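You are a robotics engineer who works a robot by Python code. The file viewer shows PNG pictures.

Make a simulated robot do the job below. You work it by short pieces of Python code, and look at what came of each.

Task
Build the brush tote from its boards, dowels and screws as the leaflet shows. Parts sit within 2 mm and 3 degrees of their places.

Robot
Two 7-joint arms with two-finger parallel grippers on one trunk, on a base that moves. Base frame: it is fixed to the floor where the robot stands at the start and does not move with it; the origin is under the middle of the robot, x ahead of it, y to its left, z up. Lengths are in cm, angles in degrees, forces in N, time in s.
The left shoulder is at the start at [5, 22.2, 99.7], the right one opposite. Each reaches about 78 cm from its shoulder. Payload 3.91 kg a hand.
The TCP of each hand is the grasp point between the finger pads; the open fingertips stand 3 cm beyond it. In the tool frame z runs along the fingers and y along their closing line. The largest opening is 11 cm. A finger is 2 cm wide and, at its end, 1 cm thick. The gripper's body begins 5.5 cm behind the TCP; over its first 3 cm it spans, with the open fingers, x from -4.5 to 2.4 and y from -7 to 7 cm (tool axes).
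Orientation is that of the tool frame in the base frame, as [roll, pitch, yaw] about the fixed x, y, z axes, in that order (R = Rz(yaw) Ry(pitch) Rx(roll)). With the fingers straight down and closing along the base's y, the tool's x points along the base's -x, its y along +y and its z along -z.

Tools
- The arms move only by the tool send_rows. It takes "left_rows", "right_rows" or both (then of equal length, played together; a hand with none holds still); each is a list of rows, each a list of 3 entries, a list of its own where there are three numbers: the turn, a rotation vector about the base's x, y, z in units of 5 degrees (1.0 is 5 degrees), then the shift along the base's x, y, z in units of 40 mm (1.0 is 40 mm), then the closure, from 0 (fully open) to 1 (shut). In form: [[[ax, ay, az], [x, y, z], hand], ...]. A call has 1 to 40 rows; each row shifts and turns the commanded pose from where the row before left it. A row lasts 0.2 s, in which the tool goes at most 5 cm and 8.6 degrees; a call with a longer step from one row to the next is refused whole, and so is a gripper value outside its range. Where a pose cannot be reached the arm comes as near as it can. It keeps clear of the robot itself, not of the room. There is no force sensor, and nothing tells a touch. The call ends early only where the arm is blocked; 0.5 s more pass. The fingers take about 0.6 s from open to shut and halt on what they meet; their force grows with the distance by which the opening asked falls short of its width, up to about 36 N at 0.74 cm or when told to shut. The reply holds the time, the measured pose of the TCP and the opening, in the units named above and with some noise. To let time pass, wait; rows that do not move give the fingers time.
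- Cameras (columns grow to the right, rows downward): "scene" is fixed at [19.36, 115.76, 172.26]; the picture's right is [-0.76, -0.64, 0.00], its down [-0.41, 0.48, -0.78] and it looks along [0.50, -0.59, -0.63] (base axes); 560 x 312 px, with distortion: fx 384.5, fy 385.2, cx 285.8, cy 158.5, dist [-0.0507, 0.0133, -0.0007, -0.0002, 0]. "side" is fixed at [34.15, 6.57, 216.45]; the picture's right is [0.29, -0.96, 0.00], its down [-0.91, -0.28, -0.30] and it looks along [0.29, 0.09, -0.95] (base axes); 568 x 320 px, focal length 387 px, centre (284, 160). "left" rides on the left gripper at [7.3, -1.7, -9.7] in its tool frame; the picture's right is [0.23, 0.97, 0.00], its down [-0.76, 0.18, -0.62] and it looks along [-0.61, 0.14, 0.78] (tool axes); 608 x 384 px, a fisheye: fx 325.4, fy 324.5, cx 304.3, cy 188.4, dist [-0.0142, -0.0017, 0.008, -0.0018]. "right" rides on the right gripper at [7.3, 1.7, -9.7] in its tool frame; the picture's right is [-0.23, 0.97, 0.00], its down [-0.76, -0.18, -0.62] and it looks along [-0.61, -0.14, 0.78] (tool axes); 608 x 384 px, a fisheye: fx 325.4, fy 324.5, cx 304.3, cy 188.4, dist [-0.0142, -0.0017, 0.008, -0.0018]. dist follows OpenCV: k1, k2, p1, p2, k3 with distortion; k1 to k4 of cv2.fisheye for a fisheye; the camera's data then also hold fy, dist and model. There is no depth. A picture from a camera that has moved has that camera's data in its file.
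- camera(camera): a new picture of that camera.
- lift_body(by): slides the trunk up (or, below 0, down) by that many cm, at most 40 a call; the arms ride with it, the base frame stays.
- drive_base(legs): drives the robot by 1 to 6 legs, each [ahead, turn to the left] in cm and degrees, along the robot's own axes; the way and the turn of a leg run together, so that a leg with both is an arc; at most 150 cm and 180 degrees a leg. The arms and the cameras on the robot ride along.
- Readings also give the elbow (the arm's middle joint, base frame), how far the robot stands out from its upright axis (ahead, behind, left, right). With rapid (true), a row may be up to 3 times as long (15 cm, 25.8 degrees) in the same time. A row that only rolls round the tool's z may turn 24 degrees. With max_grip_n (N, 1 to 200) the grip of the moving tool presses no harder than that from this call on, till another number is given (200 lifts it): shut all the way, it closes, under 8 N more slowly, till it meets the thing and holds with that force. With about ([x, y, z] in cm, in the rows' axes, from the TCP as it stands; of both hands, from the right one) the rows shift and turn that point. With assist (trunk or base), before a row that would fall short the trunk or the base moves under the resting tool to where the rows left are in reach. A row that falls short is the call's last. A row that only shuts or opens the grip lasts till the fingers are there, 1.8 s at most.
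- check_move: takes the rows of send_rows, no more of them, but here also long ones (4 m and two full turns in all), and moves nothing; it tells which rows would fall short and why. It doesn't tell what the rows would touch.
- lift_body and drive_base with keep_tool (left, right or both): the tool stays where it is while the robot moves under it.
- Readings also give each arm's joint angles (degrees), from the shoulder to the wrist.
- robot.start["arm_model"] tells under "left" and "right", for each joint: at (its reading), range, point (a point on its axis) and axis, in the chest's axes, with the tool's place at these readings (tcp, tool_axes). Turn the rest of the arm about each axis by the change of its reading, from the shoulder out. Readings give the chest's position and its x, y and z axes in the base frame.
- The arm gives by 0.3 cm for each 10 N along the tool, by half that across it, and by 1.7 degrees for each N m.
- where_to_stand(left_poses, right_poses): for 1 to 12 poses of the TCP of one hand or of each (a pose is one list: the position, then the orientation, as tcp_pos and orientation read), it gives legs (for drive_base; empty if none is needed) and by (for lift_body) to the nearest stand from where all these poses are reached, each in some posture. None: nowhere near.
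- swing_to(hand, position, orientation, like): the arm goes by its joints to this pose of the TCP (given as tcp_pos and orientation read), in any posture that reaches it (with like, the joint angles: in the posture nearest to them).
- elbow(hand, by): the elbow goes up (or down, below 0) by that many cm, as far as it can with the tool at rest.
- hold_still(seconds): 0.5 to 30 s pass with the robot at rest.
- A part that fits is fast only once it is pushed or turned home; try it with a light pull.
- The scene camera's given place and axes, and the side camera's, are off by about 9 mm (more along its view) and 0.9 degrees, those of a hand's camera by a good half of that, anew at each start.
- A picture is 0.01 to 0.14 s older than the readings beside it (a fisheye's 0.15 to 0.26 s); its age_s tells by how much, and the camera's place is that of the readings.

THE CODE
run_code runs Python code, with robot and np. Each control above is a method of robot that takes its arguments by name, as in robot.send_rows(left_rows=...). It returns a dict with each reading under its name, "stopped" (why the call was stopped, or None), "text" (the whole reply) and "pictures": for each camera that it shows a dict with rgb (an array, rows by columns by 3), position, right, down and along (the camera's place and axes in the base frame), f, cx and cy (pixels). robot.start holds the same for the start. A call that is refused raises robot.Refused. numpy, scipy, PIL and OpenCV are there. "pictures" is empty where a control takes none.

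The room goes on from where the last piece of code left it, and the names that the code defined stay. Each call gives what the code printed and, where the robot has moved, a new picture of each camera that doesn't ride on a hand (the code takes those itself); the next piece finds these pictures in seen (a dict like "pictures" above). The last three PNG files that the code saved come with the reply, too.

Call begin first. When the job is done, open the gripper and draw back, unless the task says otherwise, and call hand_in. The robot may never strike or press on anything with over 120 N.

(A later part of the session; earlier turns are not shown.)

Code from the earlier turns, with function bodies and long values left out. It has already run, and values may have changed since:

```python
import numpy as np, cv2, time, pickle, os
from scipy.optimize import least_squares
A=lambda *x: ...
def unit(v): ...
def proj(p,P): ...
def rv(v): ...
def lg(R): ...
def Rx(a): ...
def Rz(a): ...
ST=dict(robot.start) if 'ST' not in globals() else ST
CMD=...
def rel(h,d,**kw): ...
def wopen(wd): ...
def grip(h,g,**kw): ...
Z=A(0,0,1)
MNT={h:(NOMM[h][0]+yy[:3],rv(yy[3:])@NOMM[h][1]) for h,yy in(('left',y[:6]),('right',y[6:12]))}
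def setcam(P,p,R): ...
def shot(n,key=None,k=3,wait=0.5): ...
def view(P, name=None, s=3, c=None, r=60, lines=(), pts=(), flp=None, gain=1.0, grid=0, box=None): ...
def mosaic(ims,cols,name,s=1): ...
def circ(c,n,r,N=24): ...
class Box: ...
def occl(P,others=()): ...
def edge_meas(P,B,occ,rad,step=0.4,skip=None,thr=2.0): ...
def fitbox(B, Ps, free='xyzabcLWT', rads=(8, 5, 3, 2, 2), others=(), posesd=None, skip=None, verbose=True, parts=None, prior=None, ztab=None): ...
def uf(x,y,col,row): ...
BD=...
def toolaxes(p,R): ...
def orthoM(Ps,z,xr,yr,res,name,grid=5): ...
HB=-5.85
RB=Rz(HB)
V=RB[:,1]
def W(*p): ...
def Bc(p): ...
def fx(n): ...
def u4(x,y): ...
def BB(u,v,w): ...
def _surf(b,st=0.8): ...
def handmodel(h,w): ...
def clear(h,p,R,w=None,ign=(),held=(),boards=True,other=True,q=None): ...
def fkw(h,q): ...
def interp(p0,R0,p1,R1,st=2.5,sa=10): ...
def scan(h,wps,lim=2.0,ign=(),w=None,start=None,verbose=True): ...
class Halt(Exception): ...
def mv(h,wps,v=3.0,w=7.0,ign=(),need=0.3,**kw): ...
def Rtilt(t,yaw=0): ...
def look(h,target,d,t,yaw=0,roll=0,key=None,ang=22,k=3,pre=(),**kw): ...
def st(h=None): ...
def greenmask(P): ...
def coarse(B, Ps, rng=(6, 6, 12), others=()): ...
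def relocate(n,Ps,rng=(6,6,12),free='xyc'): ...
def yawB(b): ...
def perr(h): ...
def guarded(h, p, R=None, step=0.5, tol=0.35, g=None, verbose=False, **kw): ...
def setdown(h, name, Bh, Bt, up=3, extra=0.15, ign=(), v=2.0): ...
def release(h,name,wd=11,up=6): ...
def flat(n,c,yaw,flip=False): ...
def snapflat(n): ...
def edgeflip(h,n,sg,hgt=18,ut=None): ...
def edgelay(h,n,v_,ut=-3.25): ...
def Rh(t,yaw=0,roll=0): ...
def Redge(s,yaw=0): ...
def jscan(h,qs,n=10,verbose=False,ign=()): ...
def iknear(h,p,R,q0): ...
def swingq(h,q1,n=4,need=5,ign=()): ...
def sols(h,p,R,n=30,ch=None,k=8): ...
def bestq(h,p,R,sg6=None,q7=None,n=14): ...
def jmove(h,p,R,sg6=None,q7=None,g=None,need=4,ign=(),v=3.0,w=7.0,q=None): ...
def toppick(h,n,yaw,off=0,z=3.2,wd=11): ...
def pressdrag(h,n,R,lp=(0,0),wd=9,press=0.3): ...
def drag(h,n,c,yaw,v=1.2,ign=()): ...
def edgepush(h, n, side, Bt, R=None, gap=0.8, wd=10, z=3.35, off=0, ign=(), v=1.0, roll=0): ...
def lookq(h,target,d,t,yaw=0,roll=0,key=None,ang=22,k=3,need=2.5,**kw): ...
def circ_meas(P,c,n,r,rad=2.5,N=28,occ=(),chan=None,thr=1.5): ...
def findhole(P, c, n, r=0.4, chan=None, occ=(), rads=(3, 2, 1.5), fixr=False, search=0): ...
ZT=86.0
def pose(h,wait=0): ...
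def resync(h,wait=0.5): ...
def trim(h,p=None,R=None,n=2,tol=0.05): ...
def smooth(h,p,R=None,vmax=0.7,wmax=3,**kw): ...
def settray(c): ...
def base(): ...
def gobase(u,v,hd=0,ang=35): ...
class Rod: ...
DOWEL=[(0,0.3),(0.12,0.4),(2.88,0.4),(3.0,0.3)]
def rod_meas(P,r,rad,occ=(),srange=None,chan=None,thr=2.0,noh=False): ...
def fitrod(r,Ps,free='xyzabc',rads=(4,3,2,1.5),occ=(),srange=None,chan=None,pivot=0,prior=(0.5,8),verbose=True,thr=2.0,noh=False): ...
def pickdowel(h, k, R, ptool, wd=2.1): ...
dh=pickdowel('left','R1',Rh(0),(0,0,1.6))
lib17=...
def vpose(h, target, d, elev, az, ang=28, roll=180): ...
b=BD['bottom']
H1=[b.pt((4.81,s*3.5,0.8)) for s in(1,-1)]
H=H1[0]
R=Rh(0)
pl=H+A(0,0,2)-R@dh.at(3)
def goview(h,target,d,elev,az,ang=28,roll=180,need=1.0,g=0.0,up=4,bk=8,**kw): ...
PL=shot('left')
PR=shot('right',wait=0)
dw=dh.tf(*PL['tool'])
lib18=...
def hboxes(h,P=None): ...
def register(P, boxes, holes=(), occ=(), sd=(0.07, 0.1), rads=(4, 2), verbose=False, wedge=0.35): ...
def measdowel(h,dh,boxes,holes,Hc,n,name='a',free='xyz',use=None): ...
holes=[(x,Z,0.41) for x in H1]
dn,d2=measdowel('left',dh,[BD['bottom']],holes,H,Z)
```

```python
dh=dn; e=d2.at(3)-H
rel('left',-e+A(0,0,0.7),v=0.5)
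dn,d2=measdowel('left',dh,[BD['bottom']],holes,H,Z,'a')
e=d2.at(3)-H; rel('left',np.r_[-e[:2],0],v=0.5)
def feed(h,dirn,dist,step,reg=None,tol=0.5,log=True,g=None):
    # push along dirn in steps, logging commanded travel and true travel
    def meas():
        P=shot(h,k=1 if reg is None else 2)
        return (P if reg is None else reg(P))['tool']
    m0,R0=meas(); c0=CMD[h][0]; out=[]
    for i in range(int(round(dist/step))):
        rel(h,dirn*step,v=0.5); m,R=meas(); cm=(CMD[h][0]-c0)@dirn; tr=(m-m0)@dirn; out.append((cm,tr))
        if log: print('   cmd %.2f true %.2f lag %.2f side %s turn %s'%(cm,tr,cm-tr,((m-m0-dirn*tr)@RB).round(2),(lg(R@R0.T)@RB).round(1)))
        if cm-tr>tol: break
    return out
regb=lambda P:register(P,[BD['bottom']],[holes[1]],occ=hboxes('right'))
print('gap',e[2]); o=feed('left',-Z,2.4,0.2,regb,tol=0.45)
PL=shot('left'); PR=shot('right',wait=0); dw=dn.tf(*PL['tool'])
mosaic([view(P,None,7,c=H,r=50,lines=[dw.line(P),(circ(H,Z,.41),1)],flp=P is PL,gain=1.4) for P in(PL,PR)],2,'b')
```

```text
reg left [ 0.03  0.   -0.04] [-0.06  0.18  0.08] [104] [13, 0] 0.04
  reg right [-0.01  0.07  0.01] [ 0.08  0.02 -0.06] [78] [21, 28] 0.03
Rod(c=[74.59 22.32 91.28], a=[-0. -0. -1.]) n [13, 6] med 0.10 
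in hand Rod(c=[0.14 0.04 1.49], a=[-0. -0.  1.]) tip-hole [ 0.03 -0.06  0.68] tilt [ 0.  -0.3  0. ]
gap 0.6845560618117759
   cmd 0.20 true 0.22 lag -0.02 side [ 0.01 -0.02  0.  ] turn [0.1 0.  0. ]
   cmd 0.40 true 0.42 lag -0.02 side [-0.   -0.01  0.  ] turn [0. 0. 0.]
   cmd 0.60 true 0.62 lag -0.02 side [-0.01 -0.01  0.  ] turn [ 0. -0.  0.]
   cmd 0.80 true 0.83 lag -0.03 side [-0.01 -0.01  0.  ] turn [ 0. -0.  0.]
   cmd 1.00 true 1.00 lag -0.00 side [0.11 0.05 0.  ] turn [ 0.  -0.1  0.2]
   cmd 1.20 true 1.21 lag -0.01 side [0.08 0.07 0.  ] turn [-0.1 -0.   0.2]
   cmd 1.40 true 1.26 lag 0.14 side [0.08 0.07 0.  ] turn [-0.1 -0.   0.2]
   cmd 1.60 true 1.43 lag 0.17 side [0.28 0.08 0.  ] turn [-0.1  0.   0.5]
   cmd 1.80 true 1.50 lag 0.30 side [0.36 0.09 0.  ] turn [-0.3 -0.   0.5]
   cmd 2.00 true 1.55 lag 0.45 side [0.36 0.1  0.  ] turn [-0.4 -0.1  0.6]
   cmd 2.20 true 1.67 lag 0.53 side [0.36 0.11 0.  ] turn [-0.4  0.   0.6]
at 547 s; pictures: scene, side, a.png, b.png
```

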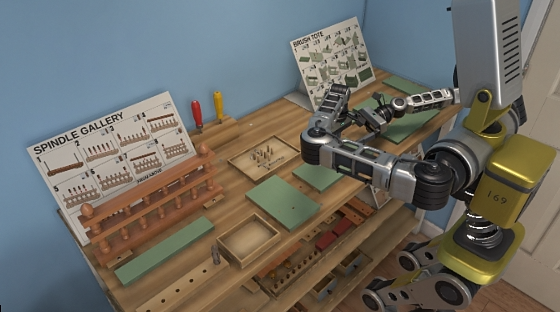

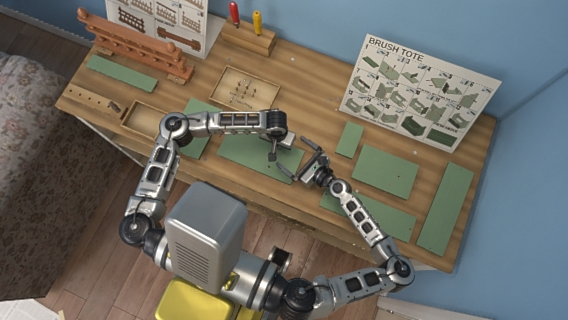

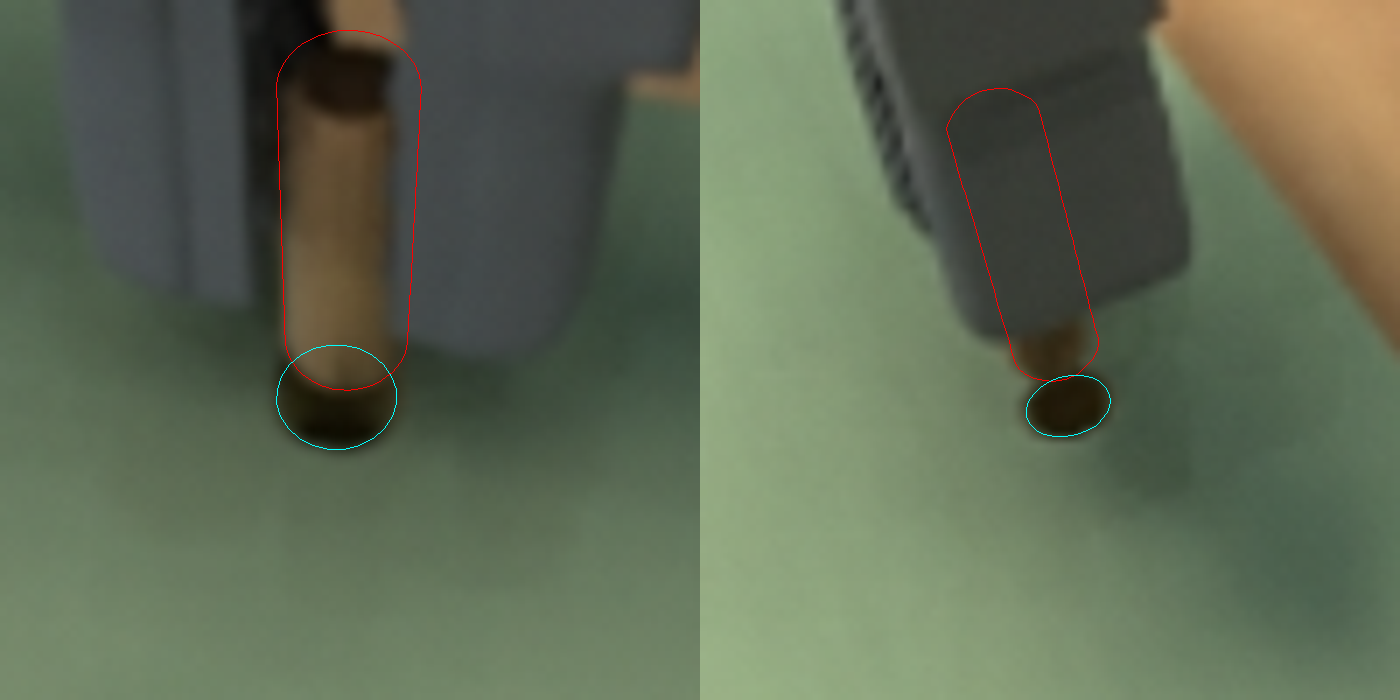

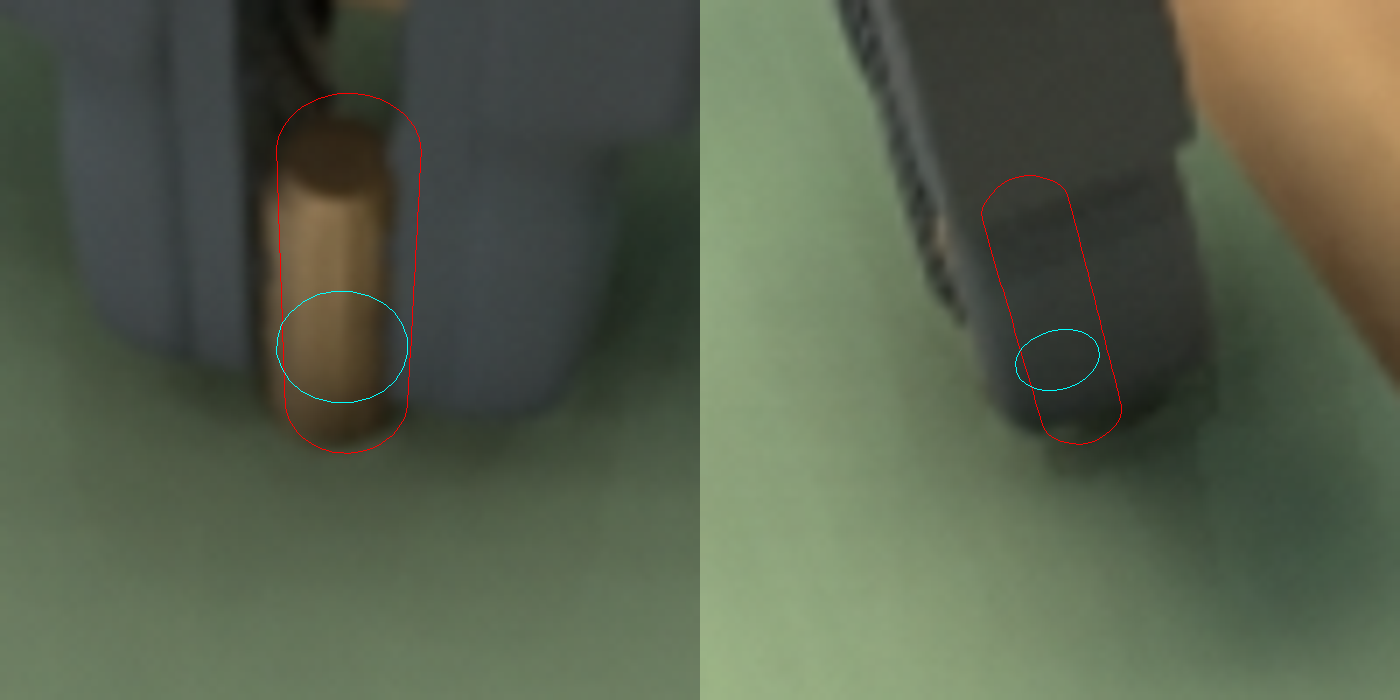

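```python
rel('left',(0,0,0.5),v=0.5); grip('left',wopen(2.5)); rel('left',(0,0,4),v=1)
PL=shot('left'); PR=shot('right',wait=0)
b0=BD['bottom']; b=fitbox(b0,[PL,PR],'xyc',rads=(6,4,2),posesd=0.04,others=hboxes('left',PL)); print((b.c-b0.c)@RB,lg(b.R@b0.R.T)); BD['bottom']=b; QL,QR=fitbox.P
H1=[b.pt((4.81,s*3.5,0.8)) for s in(1,-1)]; H=H1[0]
d=fitrod(Rod(H+A(0,0,2.3),-Z,DOWEL),[QL,QR],'xyzab',rads=(5,3,2,1.5),occ=[b],pivot=2.3,prior=(0.5,5),thr=1.2); print((d.c-H)@RB,d.a@RB)
mosaic([view(P,None,8,c=H+A(0,0,1),r=45,lines=[d.line(P),(circ(H,Z,.41),1)],flp=P is QL,gain=1.4) for P in(QL,QR)],2,'a')
```

```text
Box(c=[71.22 27.54 86.8 ], rv=[ -0.   0. -96.], d=[28.  13.   1.6]) n [123, 82] med 0.08 sd [0.06 0.04 0.07]
[-0.3   0.01  0.  ] [-0.    0.   -0.59]
Rod(c=[74.18 22.35 89.89], a=[ 0.02 -0.   -1.  ]) n [21, 32] med 0.23 
[-0.02 -0.04  2.29] [ 0.02 -0.   -1.  ]
at 549 s; pictures: scene, side, a.png
```

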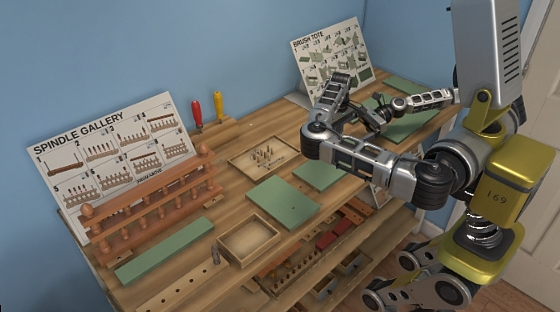

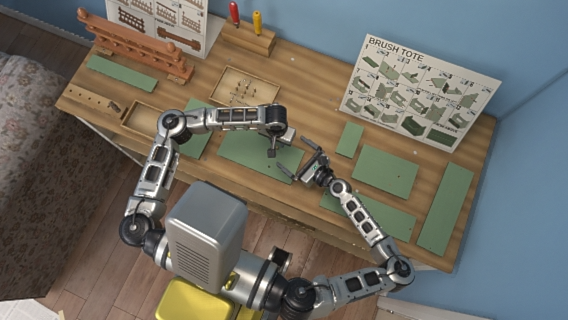

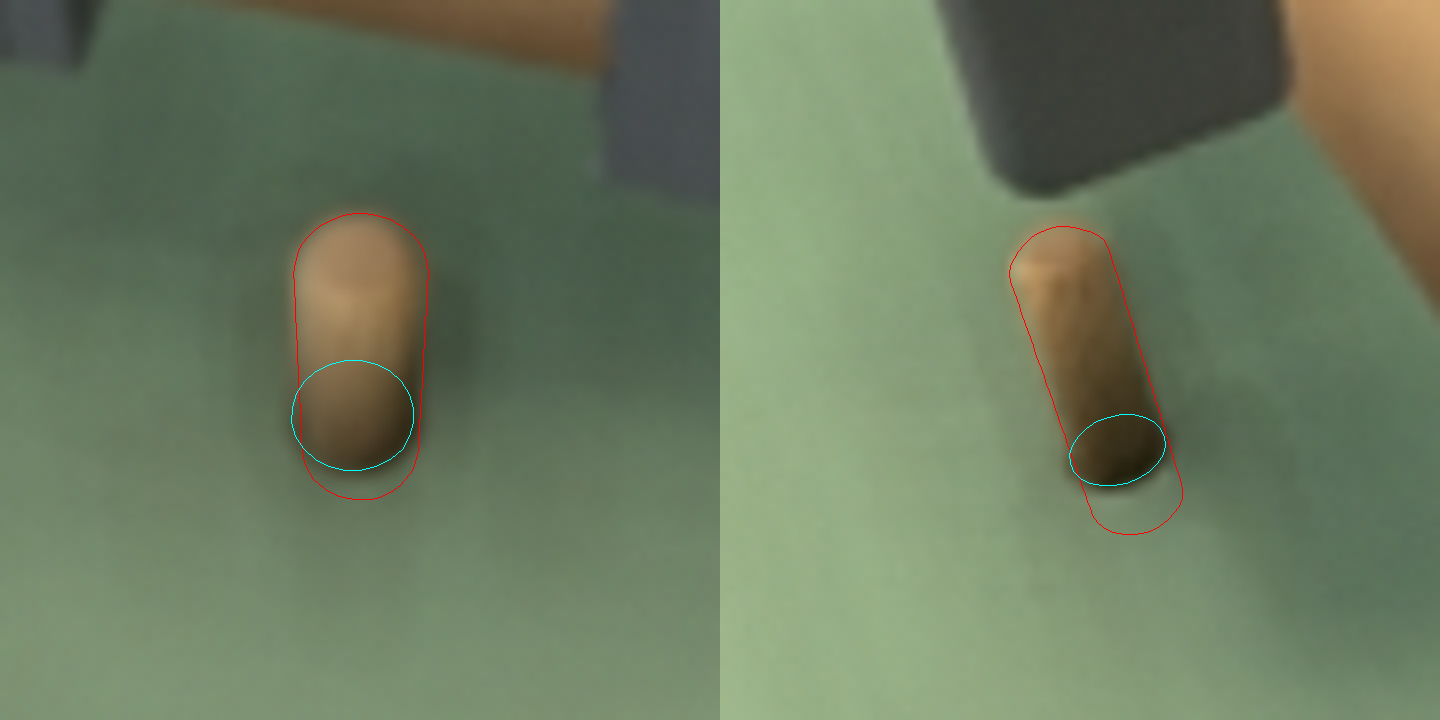

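```python
grip('left',1.0); print(ST['left_grip_width'])
trim('left',H+A(0,0,2.3+3.0+0.5),Rh(0))
regb=lambda P:register(P,[BD['bottom']],[(H1[1],Z,.41)],occ=hboxes('right'))
print('tcp above board',regb(shot('left'))['tool'][0]-H)
o=feed('left',-Z,2.4,0.15,regb,tol=1.1)
PR=shot('right',wait=0); view(PR,'a',8,c=H+A(0,0,1),r=45,gain=1.4)
```

```text
0.0
tcp above board [ 0.09 -0.07  5.76]
   cmd 0.15 true 0.22 lag -0.07 side [ 0.01 -0.01  0.  ] turn [0.1 0.  0. ]
   cmd 0.30 true 0.31 lag -0.01 side [-0.    0.01  0.  ] turn [0. 0. 0.]
   cmd 0.45 true 0.51 lag -0.06 side [-0.08  0.07  0.  ] turn [0. 0. 0.]
   cmd 0.60 true 0.51 lag 0.09 side [-0.03  0.05  0.  ] turn [ 0. -0.  0.]
   cmd 0.75 true 0.52 lag 0.23 side [-0.03  0.04  0.  ] turn [ 0.  -0.1  0. ]
   cmd 0.90 true 0.53 lag 0.37 side [ 0.   -0.01  0.  ] turn [-0.1 -0.1 -0. ]
   cmd 1.05 true 0.54 lag 0.51 side [-0.01 -0.    0.  ] turn [-0.2 -0.3 -0. ]
   cmd 1.20 true 0.58 lag 0.62 side [-0.01 -0.02  0.  ] turn [-0.  -0.2 -0. ]
   cmd 1.35 true 0.64 lag 0.71 side [-0.01 -0.02  0.  ] turn [-0.  -0.2 -0. ]
   cmd 1.50 true 0.71 lag 0.79 side [-0.02 -0.03  0.  ] turn [-0.  -0.3 -0. ]
   cmd 1.65 true 0.74 lag 0.91 side [ 0.12 -0.05  0.  ] turn [-0.2 -0.4  0.1]
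   cmd 1.80 true 0.83 lag 0.97 side [ 0.13 -0.07  0.  ] turn [-0.2 -0.4  0.1]
   cmd 1.95 true 0.88 lag 1.07 side [ 0.13 -0.07  0.  ] turn [-0.2 -0.4  0.1]
   cmd 2.10 true 0.95 lag 1.15 side [ 0.12 -0.08  0.  ] turn [-0.2 -0.5  0.1]
at 566 s; pictures: scene, side, a.png
```

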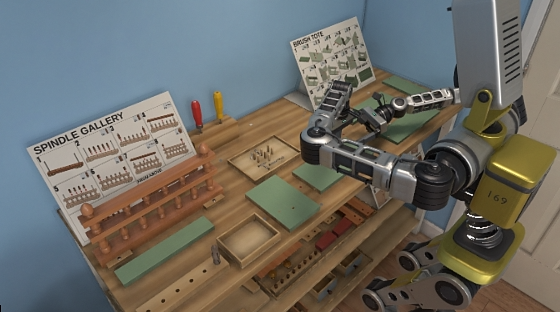

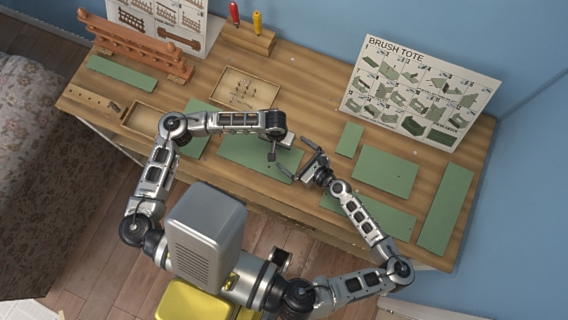

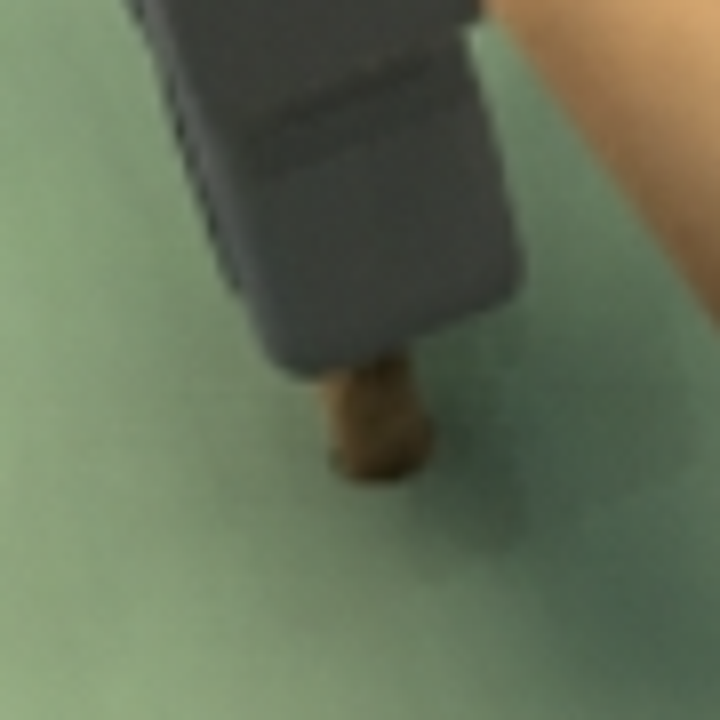

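```python
o=feed('left',-Z,0.6,0.15,regb,tol=0.45)
print('tcp above board',regb(shot('left'))['tool'][0]-H)
rel('left',(0,0,2.2),v=0.7); rel('left',(0,0,3),v=1.5); grip('left',wopen(3))
def seedowel(h,H,b,n=Z,h0=1.8,name='a'):
    PL=shot('left'); PR=shot('right',wait=0); hb=hboxes('left',PL)+hboxes('right',PR)
    QL,QR=[register(P,[b],occ=hb+[Box(H+n,np.eye(3),(1,1,2))]) for P in(PL,PR)]
    d=fitrod(Rod(H+n*h0,-n,DOWEL),[QL,QR],'xyz',rads=(4,3,2,1.5),occ=[b],prior=(0.5,5),thr=1.2,verbose=False); print('dowel top - hole',((d.c-H)@RB).round(2))
    mosaic([view(P,None,8,c=H+n,r=45,lines=[d.line(P),(circ(H,n,.41),1)],flp=P['down'][2]>0,gain=1.4) for P in(QL,QR)],2,name)
seedowel('left',H,BD['bottom'])
```

```text
cmd 0.15 true 0.00 lag 0.15 side [-0.01 -0.01  0.  ] turn [-0.  -0.   0.1]
   cmd 0.30 true 0.00 lag 0.30 side [0.08 0.09 0.  ] turn [-0.1 -0.2  0.1]
   cmd 0.45 true 0.01 lag 0.44 side [0.08 0.09 0.  ] turn [-0.1 -0.3  0.2]
   cmd 0.60 true 0.01 lag 0.59 side [0.08 0.08 0.  ] turn [-0.1 -0.3  0.2]
tcp above board [ 0.28 -0.1   4.81]
dowel top - hole [-0.07 -0.05  1.83]
at 574 s; pictures: scene, side, a.png
```

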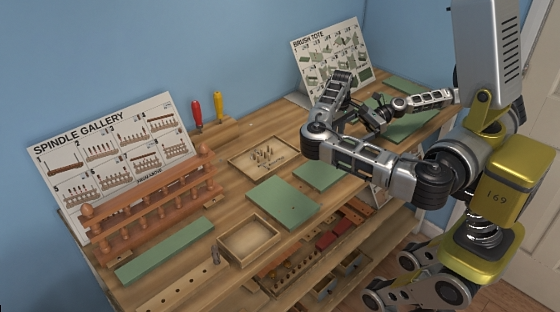

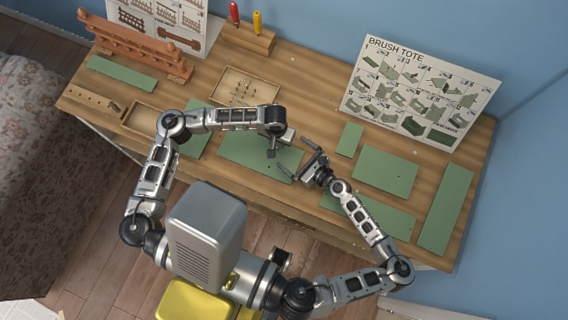

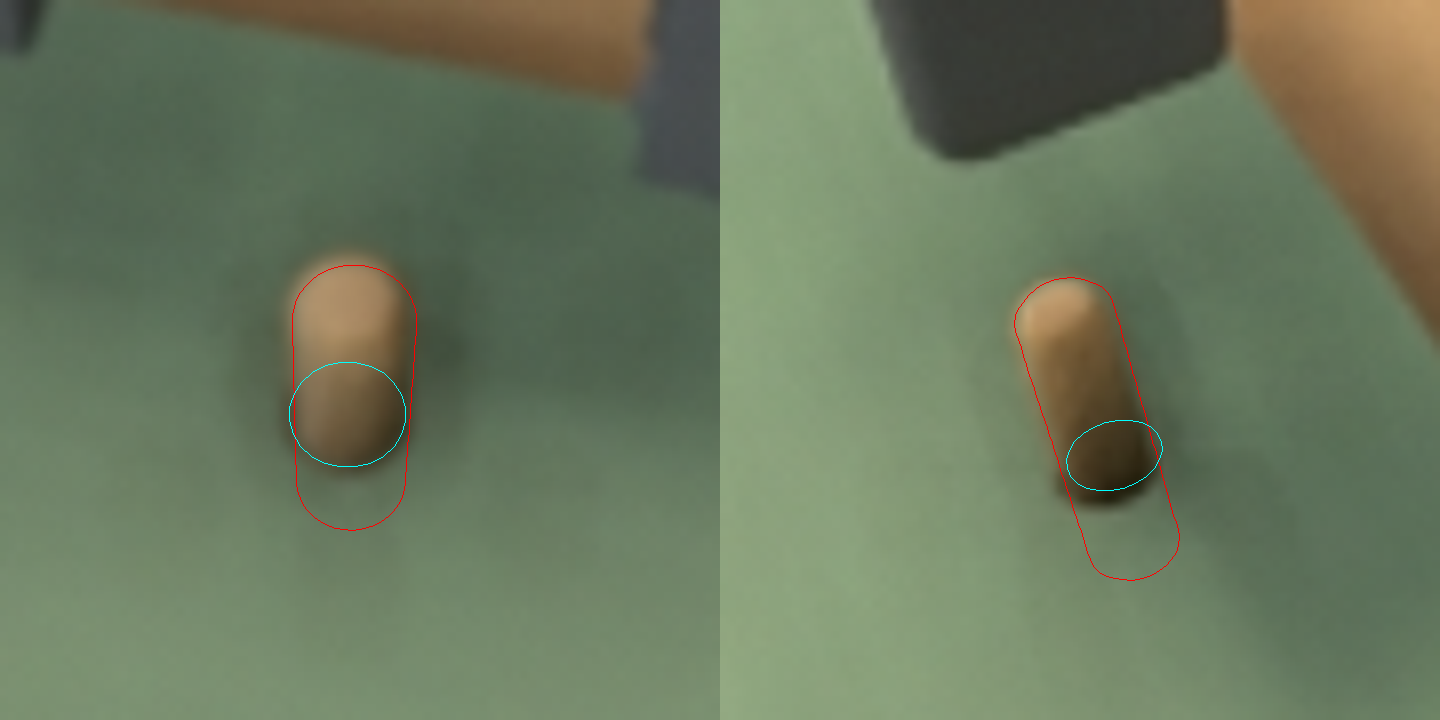

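```python
mv('left',[(W(18,34,12),None)])
dh=pickdowel('left','M1',Rh(0),(0,0,1.6))
b=BD['bottom']; H1=[b.pt((4.81,s*3.5,0.8)) for s in(1,-1)]; H=H1[1]
goview('right',H+A(0,0,1),22,42,80)
pl=H+A(0,0,2)-Rh(0)@dh.at(3)
mv('left',[(np.r_[pl[:2]+V[:2]*5,ZT+10],Rh(0)),(np.r_[pl[:2],ZT+9.5],None,None,1.5),(pl,None,None,1)]); trim('left')
PL=shot('left'); PR=shot('right',wait=0)
dbox=[Box(H1[0]+A(0,0,.9),np.eye(3),(.9,.9,1.9))]
b=fitbox(b,[PL,PR],'xyc',rads=(4,2),posesd=0.04,others=hboxes('left',PL)+dbox); BD['bottom']=b; H1=[b.pt((4.81,s*3.5,0.8)) for s in(1,-1)]; H=H1[1]
dn,d2=measdowel('left',dh,[b],[(H,Z,.41)],H,Z,'b')
```

```text
seen off [ 0.03 -0.06  0.  ]
w 0.63
Box(c=[71.13 27.45 86.8 ], rv=[ -0.     0.   -96.03], d=[28.  13.   1.6]) n [240, 123] med 0.16 sd [0.04 0.08 0.06]
  reg left [ 0.03 -0.15  0.03] [-0.12  0.22  0.07] [241] [28] 0.08
  reg right [ 0.01  0.01 -0.03] [-0.04  0.12  0.04] [122] [28] 0.04
Rod(c=[67.17 23.02 92.72], a=[-0.  0. -1.]) n [13, 8] med 0.10 
in hand Rod(c=[0.06 0.02 1.51], a=[-0.  0.  1.]) tip-hole [ 0.02 -0.    2.12] tilt [-0.1 -0.   0. ]
at 594 s; pictures: scene, side, a.png, b.png
```

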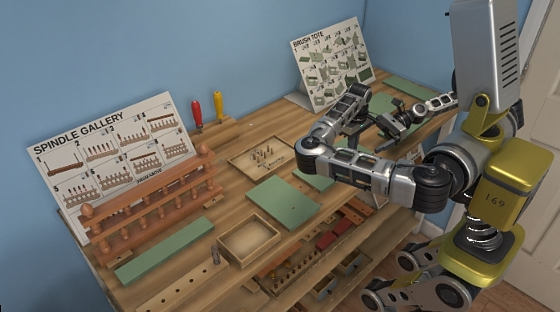

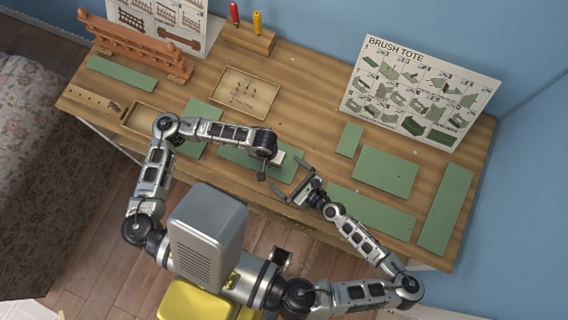

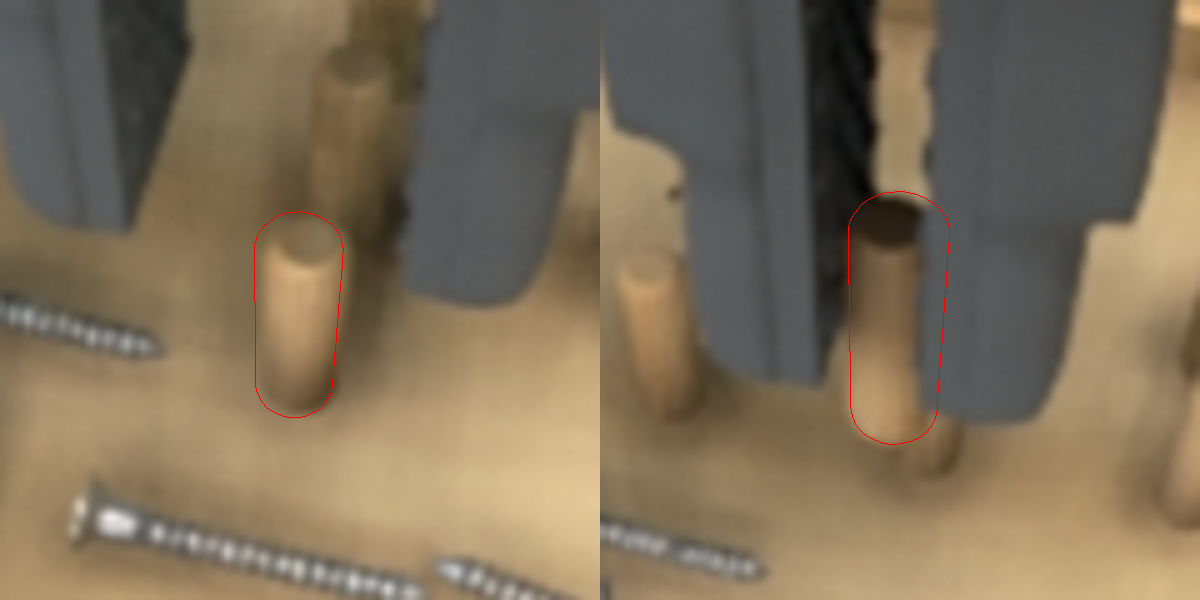

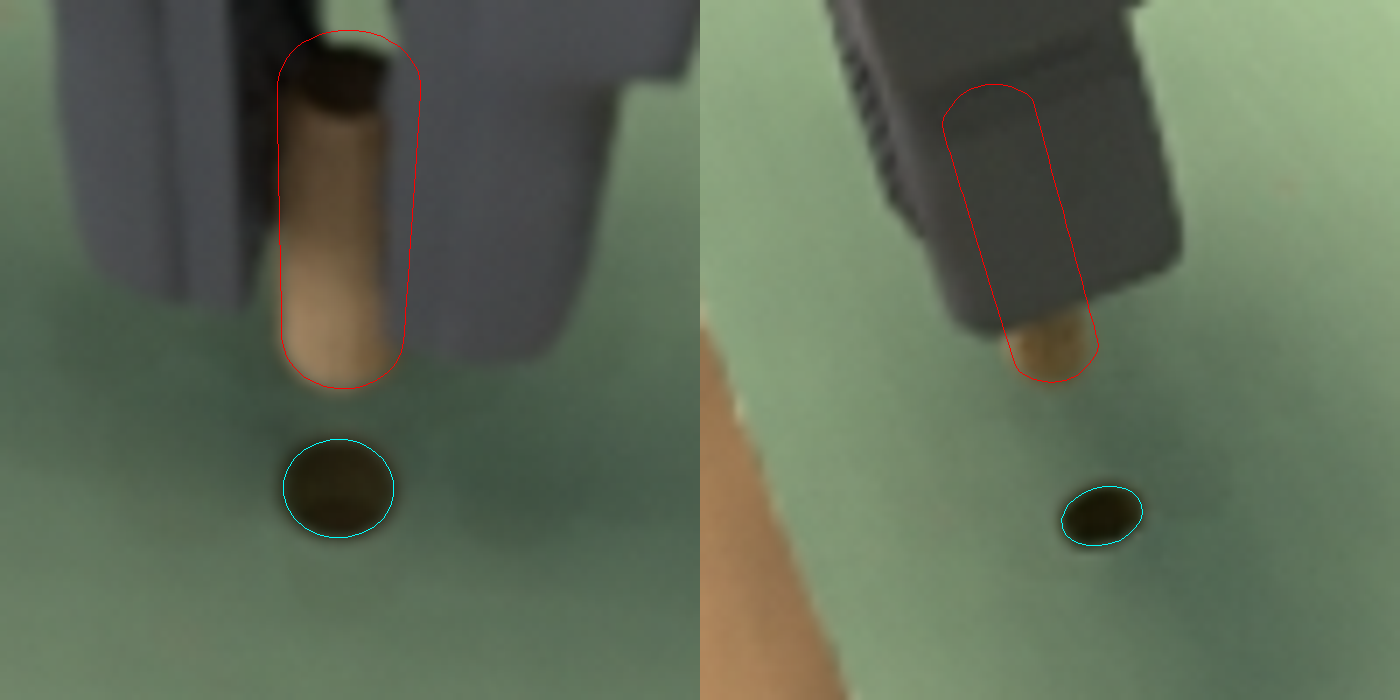

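```python
e=d2.at(3)-H; rel('left',-e+A(0,0,0.4),v=0.5)
regb=lambda P:register(P,[BD['bottom']],[],occ=hboxes('right')+dbox)
o=feed('left',-Z,1.2,0.2,regb,tol=0.13)
rel('left',(0,0,0.1),v=0.5); grip('left',wopen(2.5)); rel('left',(0,0,2.6),v=1)
seedowel('left',H,BD['bottom'],h0=2.4)
grip('left',1.0); trim('left',H+A(0,0,5.8),Rh(0))
print('tcp above board',regb(shot('left'))['tool'][0]-H)
o=feed('left',-Z,2.7,0.3,regb,tol=1.4)
print('tcp above board',regb(shot('left'))['tool'][0]-H)
rel('left',(0,0,2.0),v=0.7); rel('left',(0,0,3),v=1.5); grip('left',wopen(3))
seedowel('left',H,BD['bottom'],name='b')
```

```text
cmd 0.20 true 0.20 lag 0.00 side [-0. -0.  0.] turn [-0.  0.  0.]
   cmd 0.40 true 0.39 lag 0.01 side [-0.07 -0.07  0.  ] turn [ 0.  0. -0.]
   cmd 0.60 true 0.58 lag 0.02 side [-0.02 -0.04  0.  ] turn [-0.1  0.1 -0. ]
   cmd 0.80 true 0.66 lag 0.14 side [ 0.08 -0.04  0.  ] turn [-0.  -0.1  0.1]
dowel top - hole [-0.14 -0.03  2.8 ]
tcp above board [ 0.2  -0.08  5.8 ]
   cmd 0.30 true 0.24 lag 0.06 side [-0.01  0.01  0.  ] turn [0. 0. 0.]
   cmd 0.60 true 0.31 lag 0.29 side [-0.   -0.02  0.  ] turn [-0.1 -0.1  0. ]
   cmd 0.90 true 0.45 lag 0.45 side [0.03 0.03 0.  ] turn [-0.1 -0.  -0. ]
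   cmd 1.20 true 0.65 lag 0.55 side [-0.03  0.27  0.  ] turn [-0.1 -0.1 -0.3]
   cmd 1.50 true 0.72 lag 0.78 side [-0.02  0.28  0.  ] turn [-0.1 -0.2 -0.3]
   cmd 1.80 true 0.85 lag 0.95 side [-0.    0.23  0.  ] turn [-0.2 -0.3 -0.3]
   cmd 2.10 true 0.90 lag 1.20 side [-0.01  0.24  0.  ] turn [-0.3 -0.4 -0.3]
   cmd 2.40 true 0.91 lag 1.49 side [-0.    0.23  0.  ] turn [-0.4 -0.5 -0.3]
tcp above board [0.25 0.08 4.87]
dowel top - hole [0.1  0.01 1.58]
at 617 s; pictures: scene, side, a.png, b.png
```

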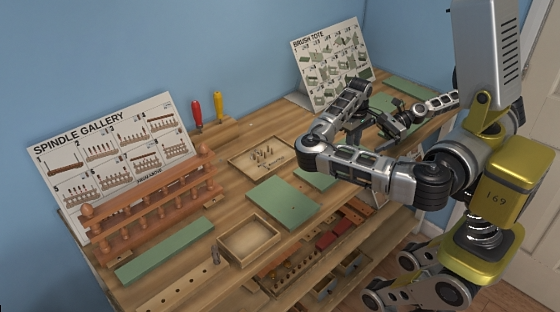

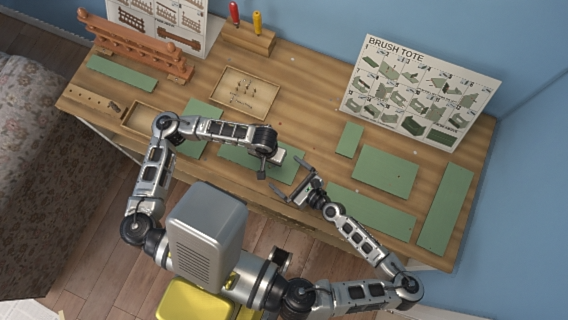

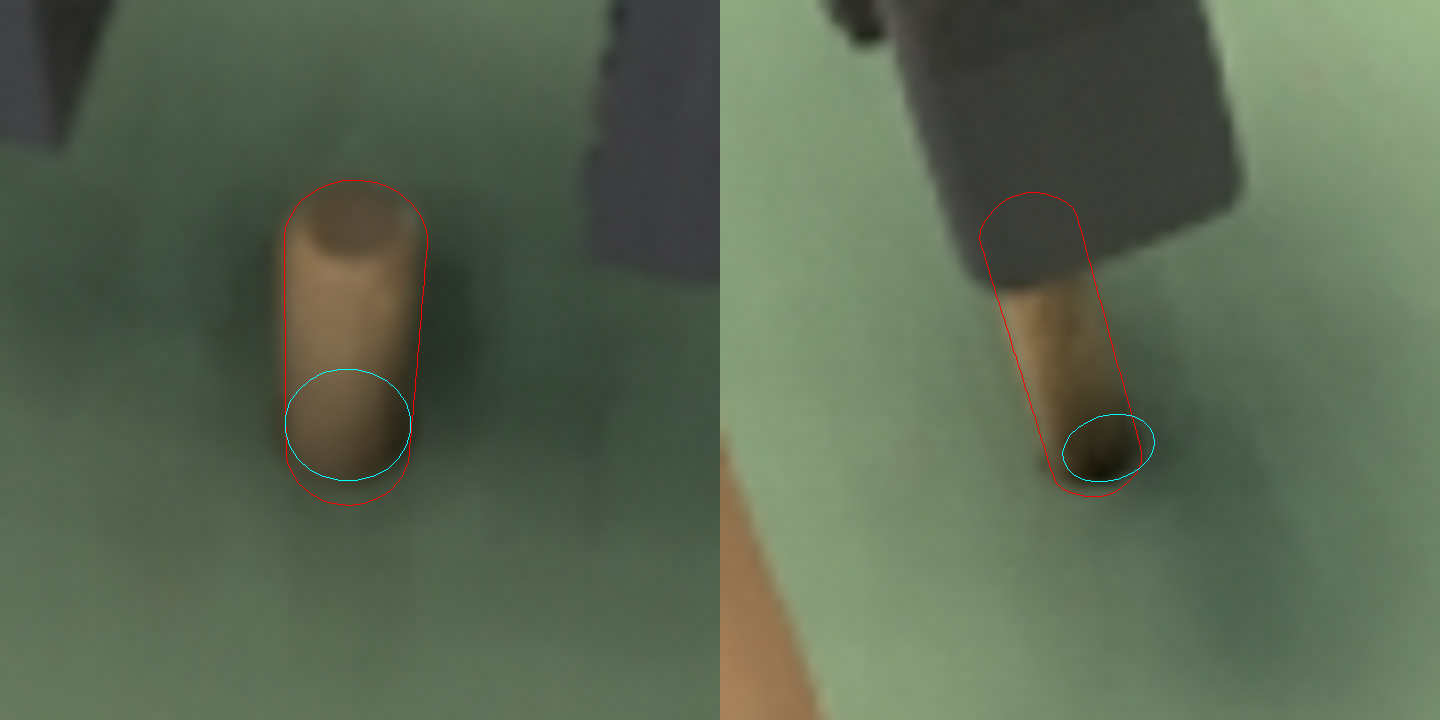

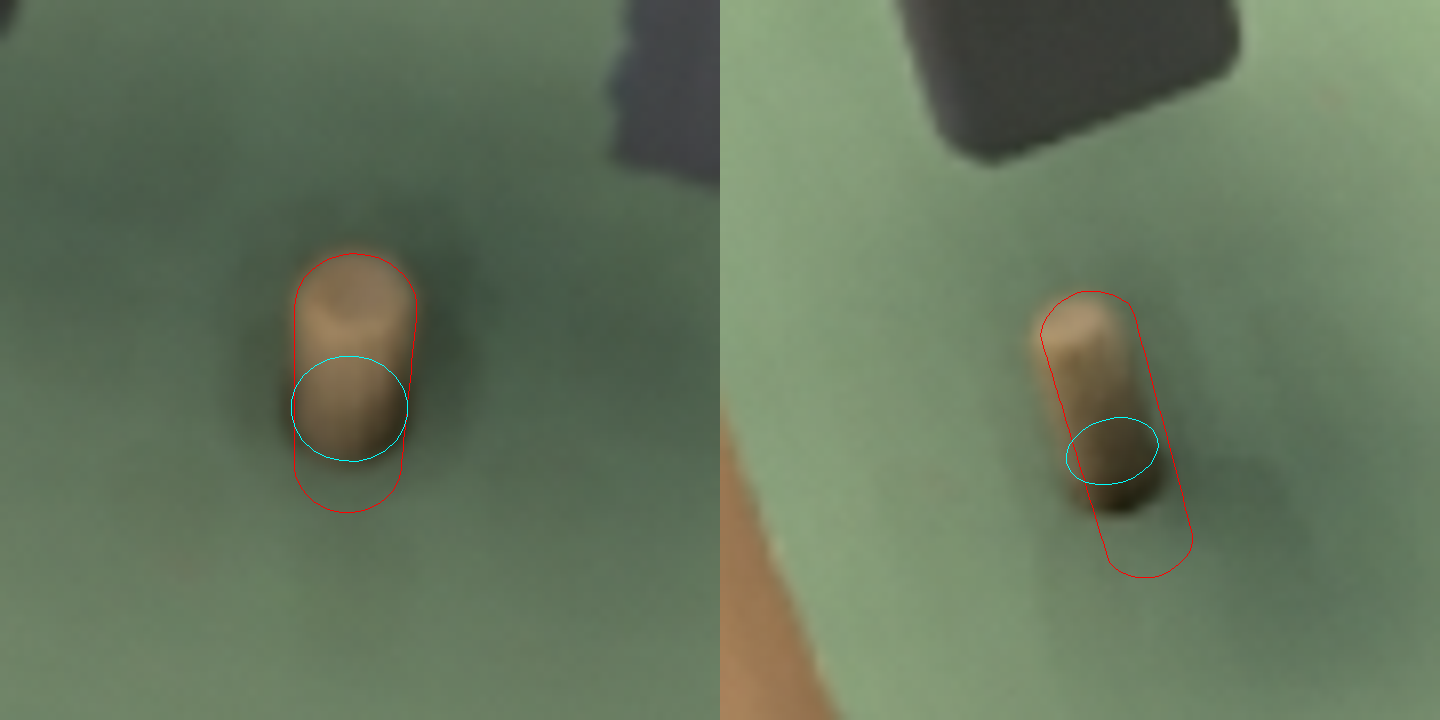

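```python
mv('left',[(CMD['left'][0]+A(0,0,5),None),(W(14,50,18),Rh(10,-30))])
c=BD['bottom'].pt((4.8,0,1.6))
goview('right',c,20,35,85,ang=26); P1=shot('right')
goview('left',c,24,40,-75); P2=shot('left')
dbox=[Box(x+A(0,0,.9),np.eye(3),(1.2,1.2,2.0)) for x in H1]
b=fitbox(BD['bottom'],[P1,P2],'xyc',rads=(6,4,2),posesd=0.04,others=dbox); BD['bottom']=b; H1=[b.pt((4.81,s*3.5,0.8)) for s in(1,-1)]; Q1,Q2=fitbox.P
DOWEL=[(0,0.28),(0.15,0.4),(2.85,0.4),(3.0,0.28)]
ds=[fitrod(Rod(H+Z*1.8,-Z,DOWEL),[Q1,Q2],'xyz',rads=(3,2,1.5),occ=[b],prior=(0.5,5),thr=1.2,chan=(-1,1,0),verbose=False) for H in H1]; print([((d.c-H)@RB).round(2) for d,H in zip(ds,H1)])
mosaic([view(P,None,6,c=c,r=(90,40),lines=[d.line(P) for d in ds]+[(circ(H,Z,.41),1) for H in H1],gain=1.3) for P in(Q1,Q2)],1,'a')
```

```text
near: body/table 1.6@0, body/sideA 1.8@0
Box(c=[71.05 27.27 86.8 ], rv=[ -0.     0.   -96.04], d=[28.  13.   1.6]) n [142, 117] med 0.08 sd [0.06 0.06 0.09]
[array([ 0.12, -0.32,  1.64]), array([-0.06, -0.32,  1.66])]
at 628 s; pictures: scene, side, a.png
```

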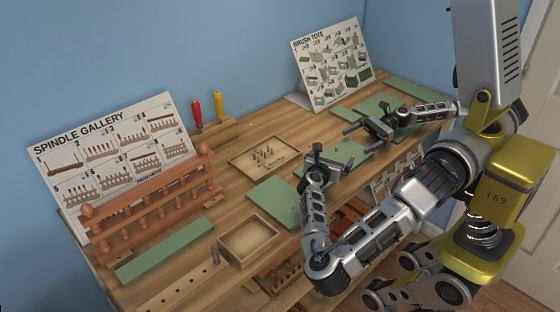

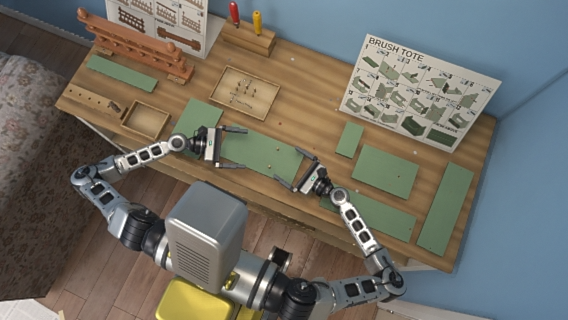

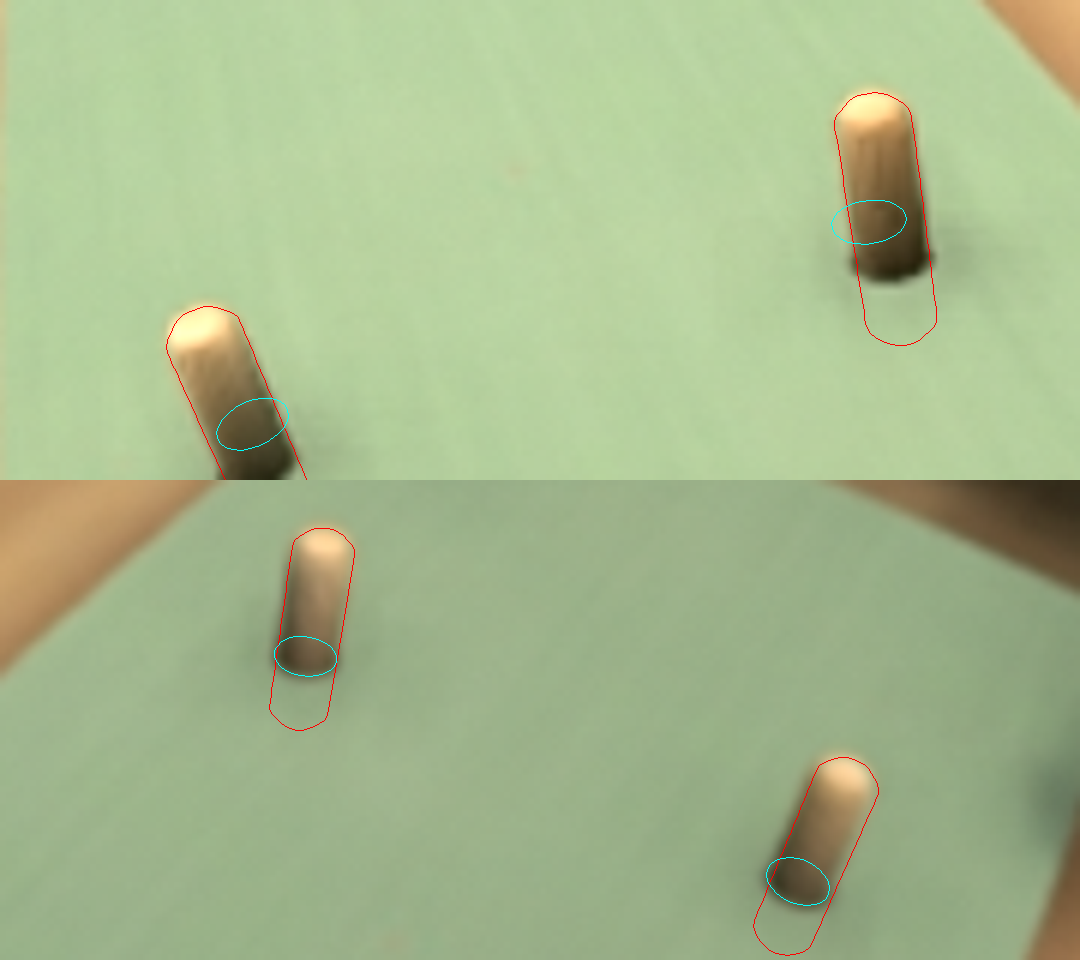

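```python
for P,Q in((P1,Q1),(P2,Q2)): print((Q['tool'][0]-P['tool'][0])@RB,lg(Q['tool'][1]@P['tool'][1].T), P['tool'][0]-P['tcp'][0],P['age_s'])
view(P1,'a',2.5,lines=b.lines(P1)+[(circ(H,Z,.41),1) for H in H1])
view(P2,'b',2.5,lines=b.lines(P2)+[(circ(H,Z,.41),1) for H in H1])
```

```text
[ 0.01 -0.69  0.01] [-0.   0.   0.1] [ 0.03 -0.    0.12] 0.181
[ 0.02  0.   -0.14] [ 0.01 -0.02 -0.01] [ 0.03 -0.06  0.04] 0.156
at 628 s; pictures: a.png, b.png
```

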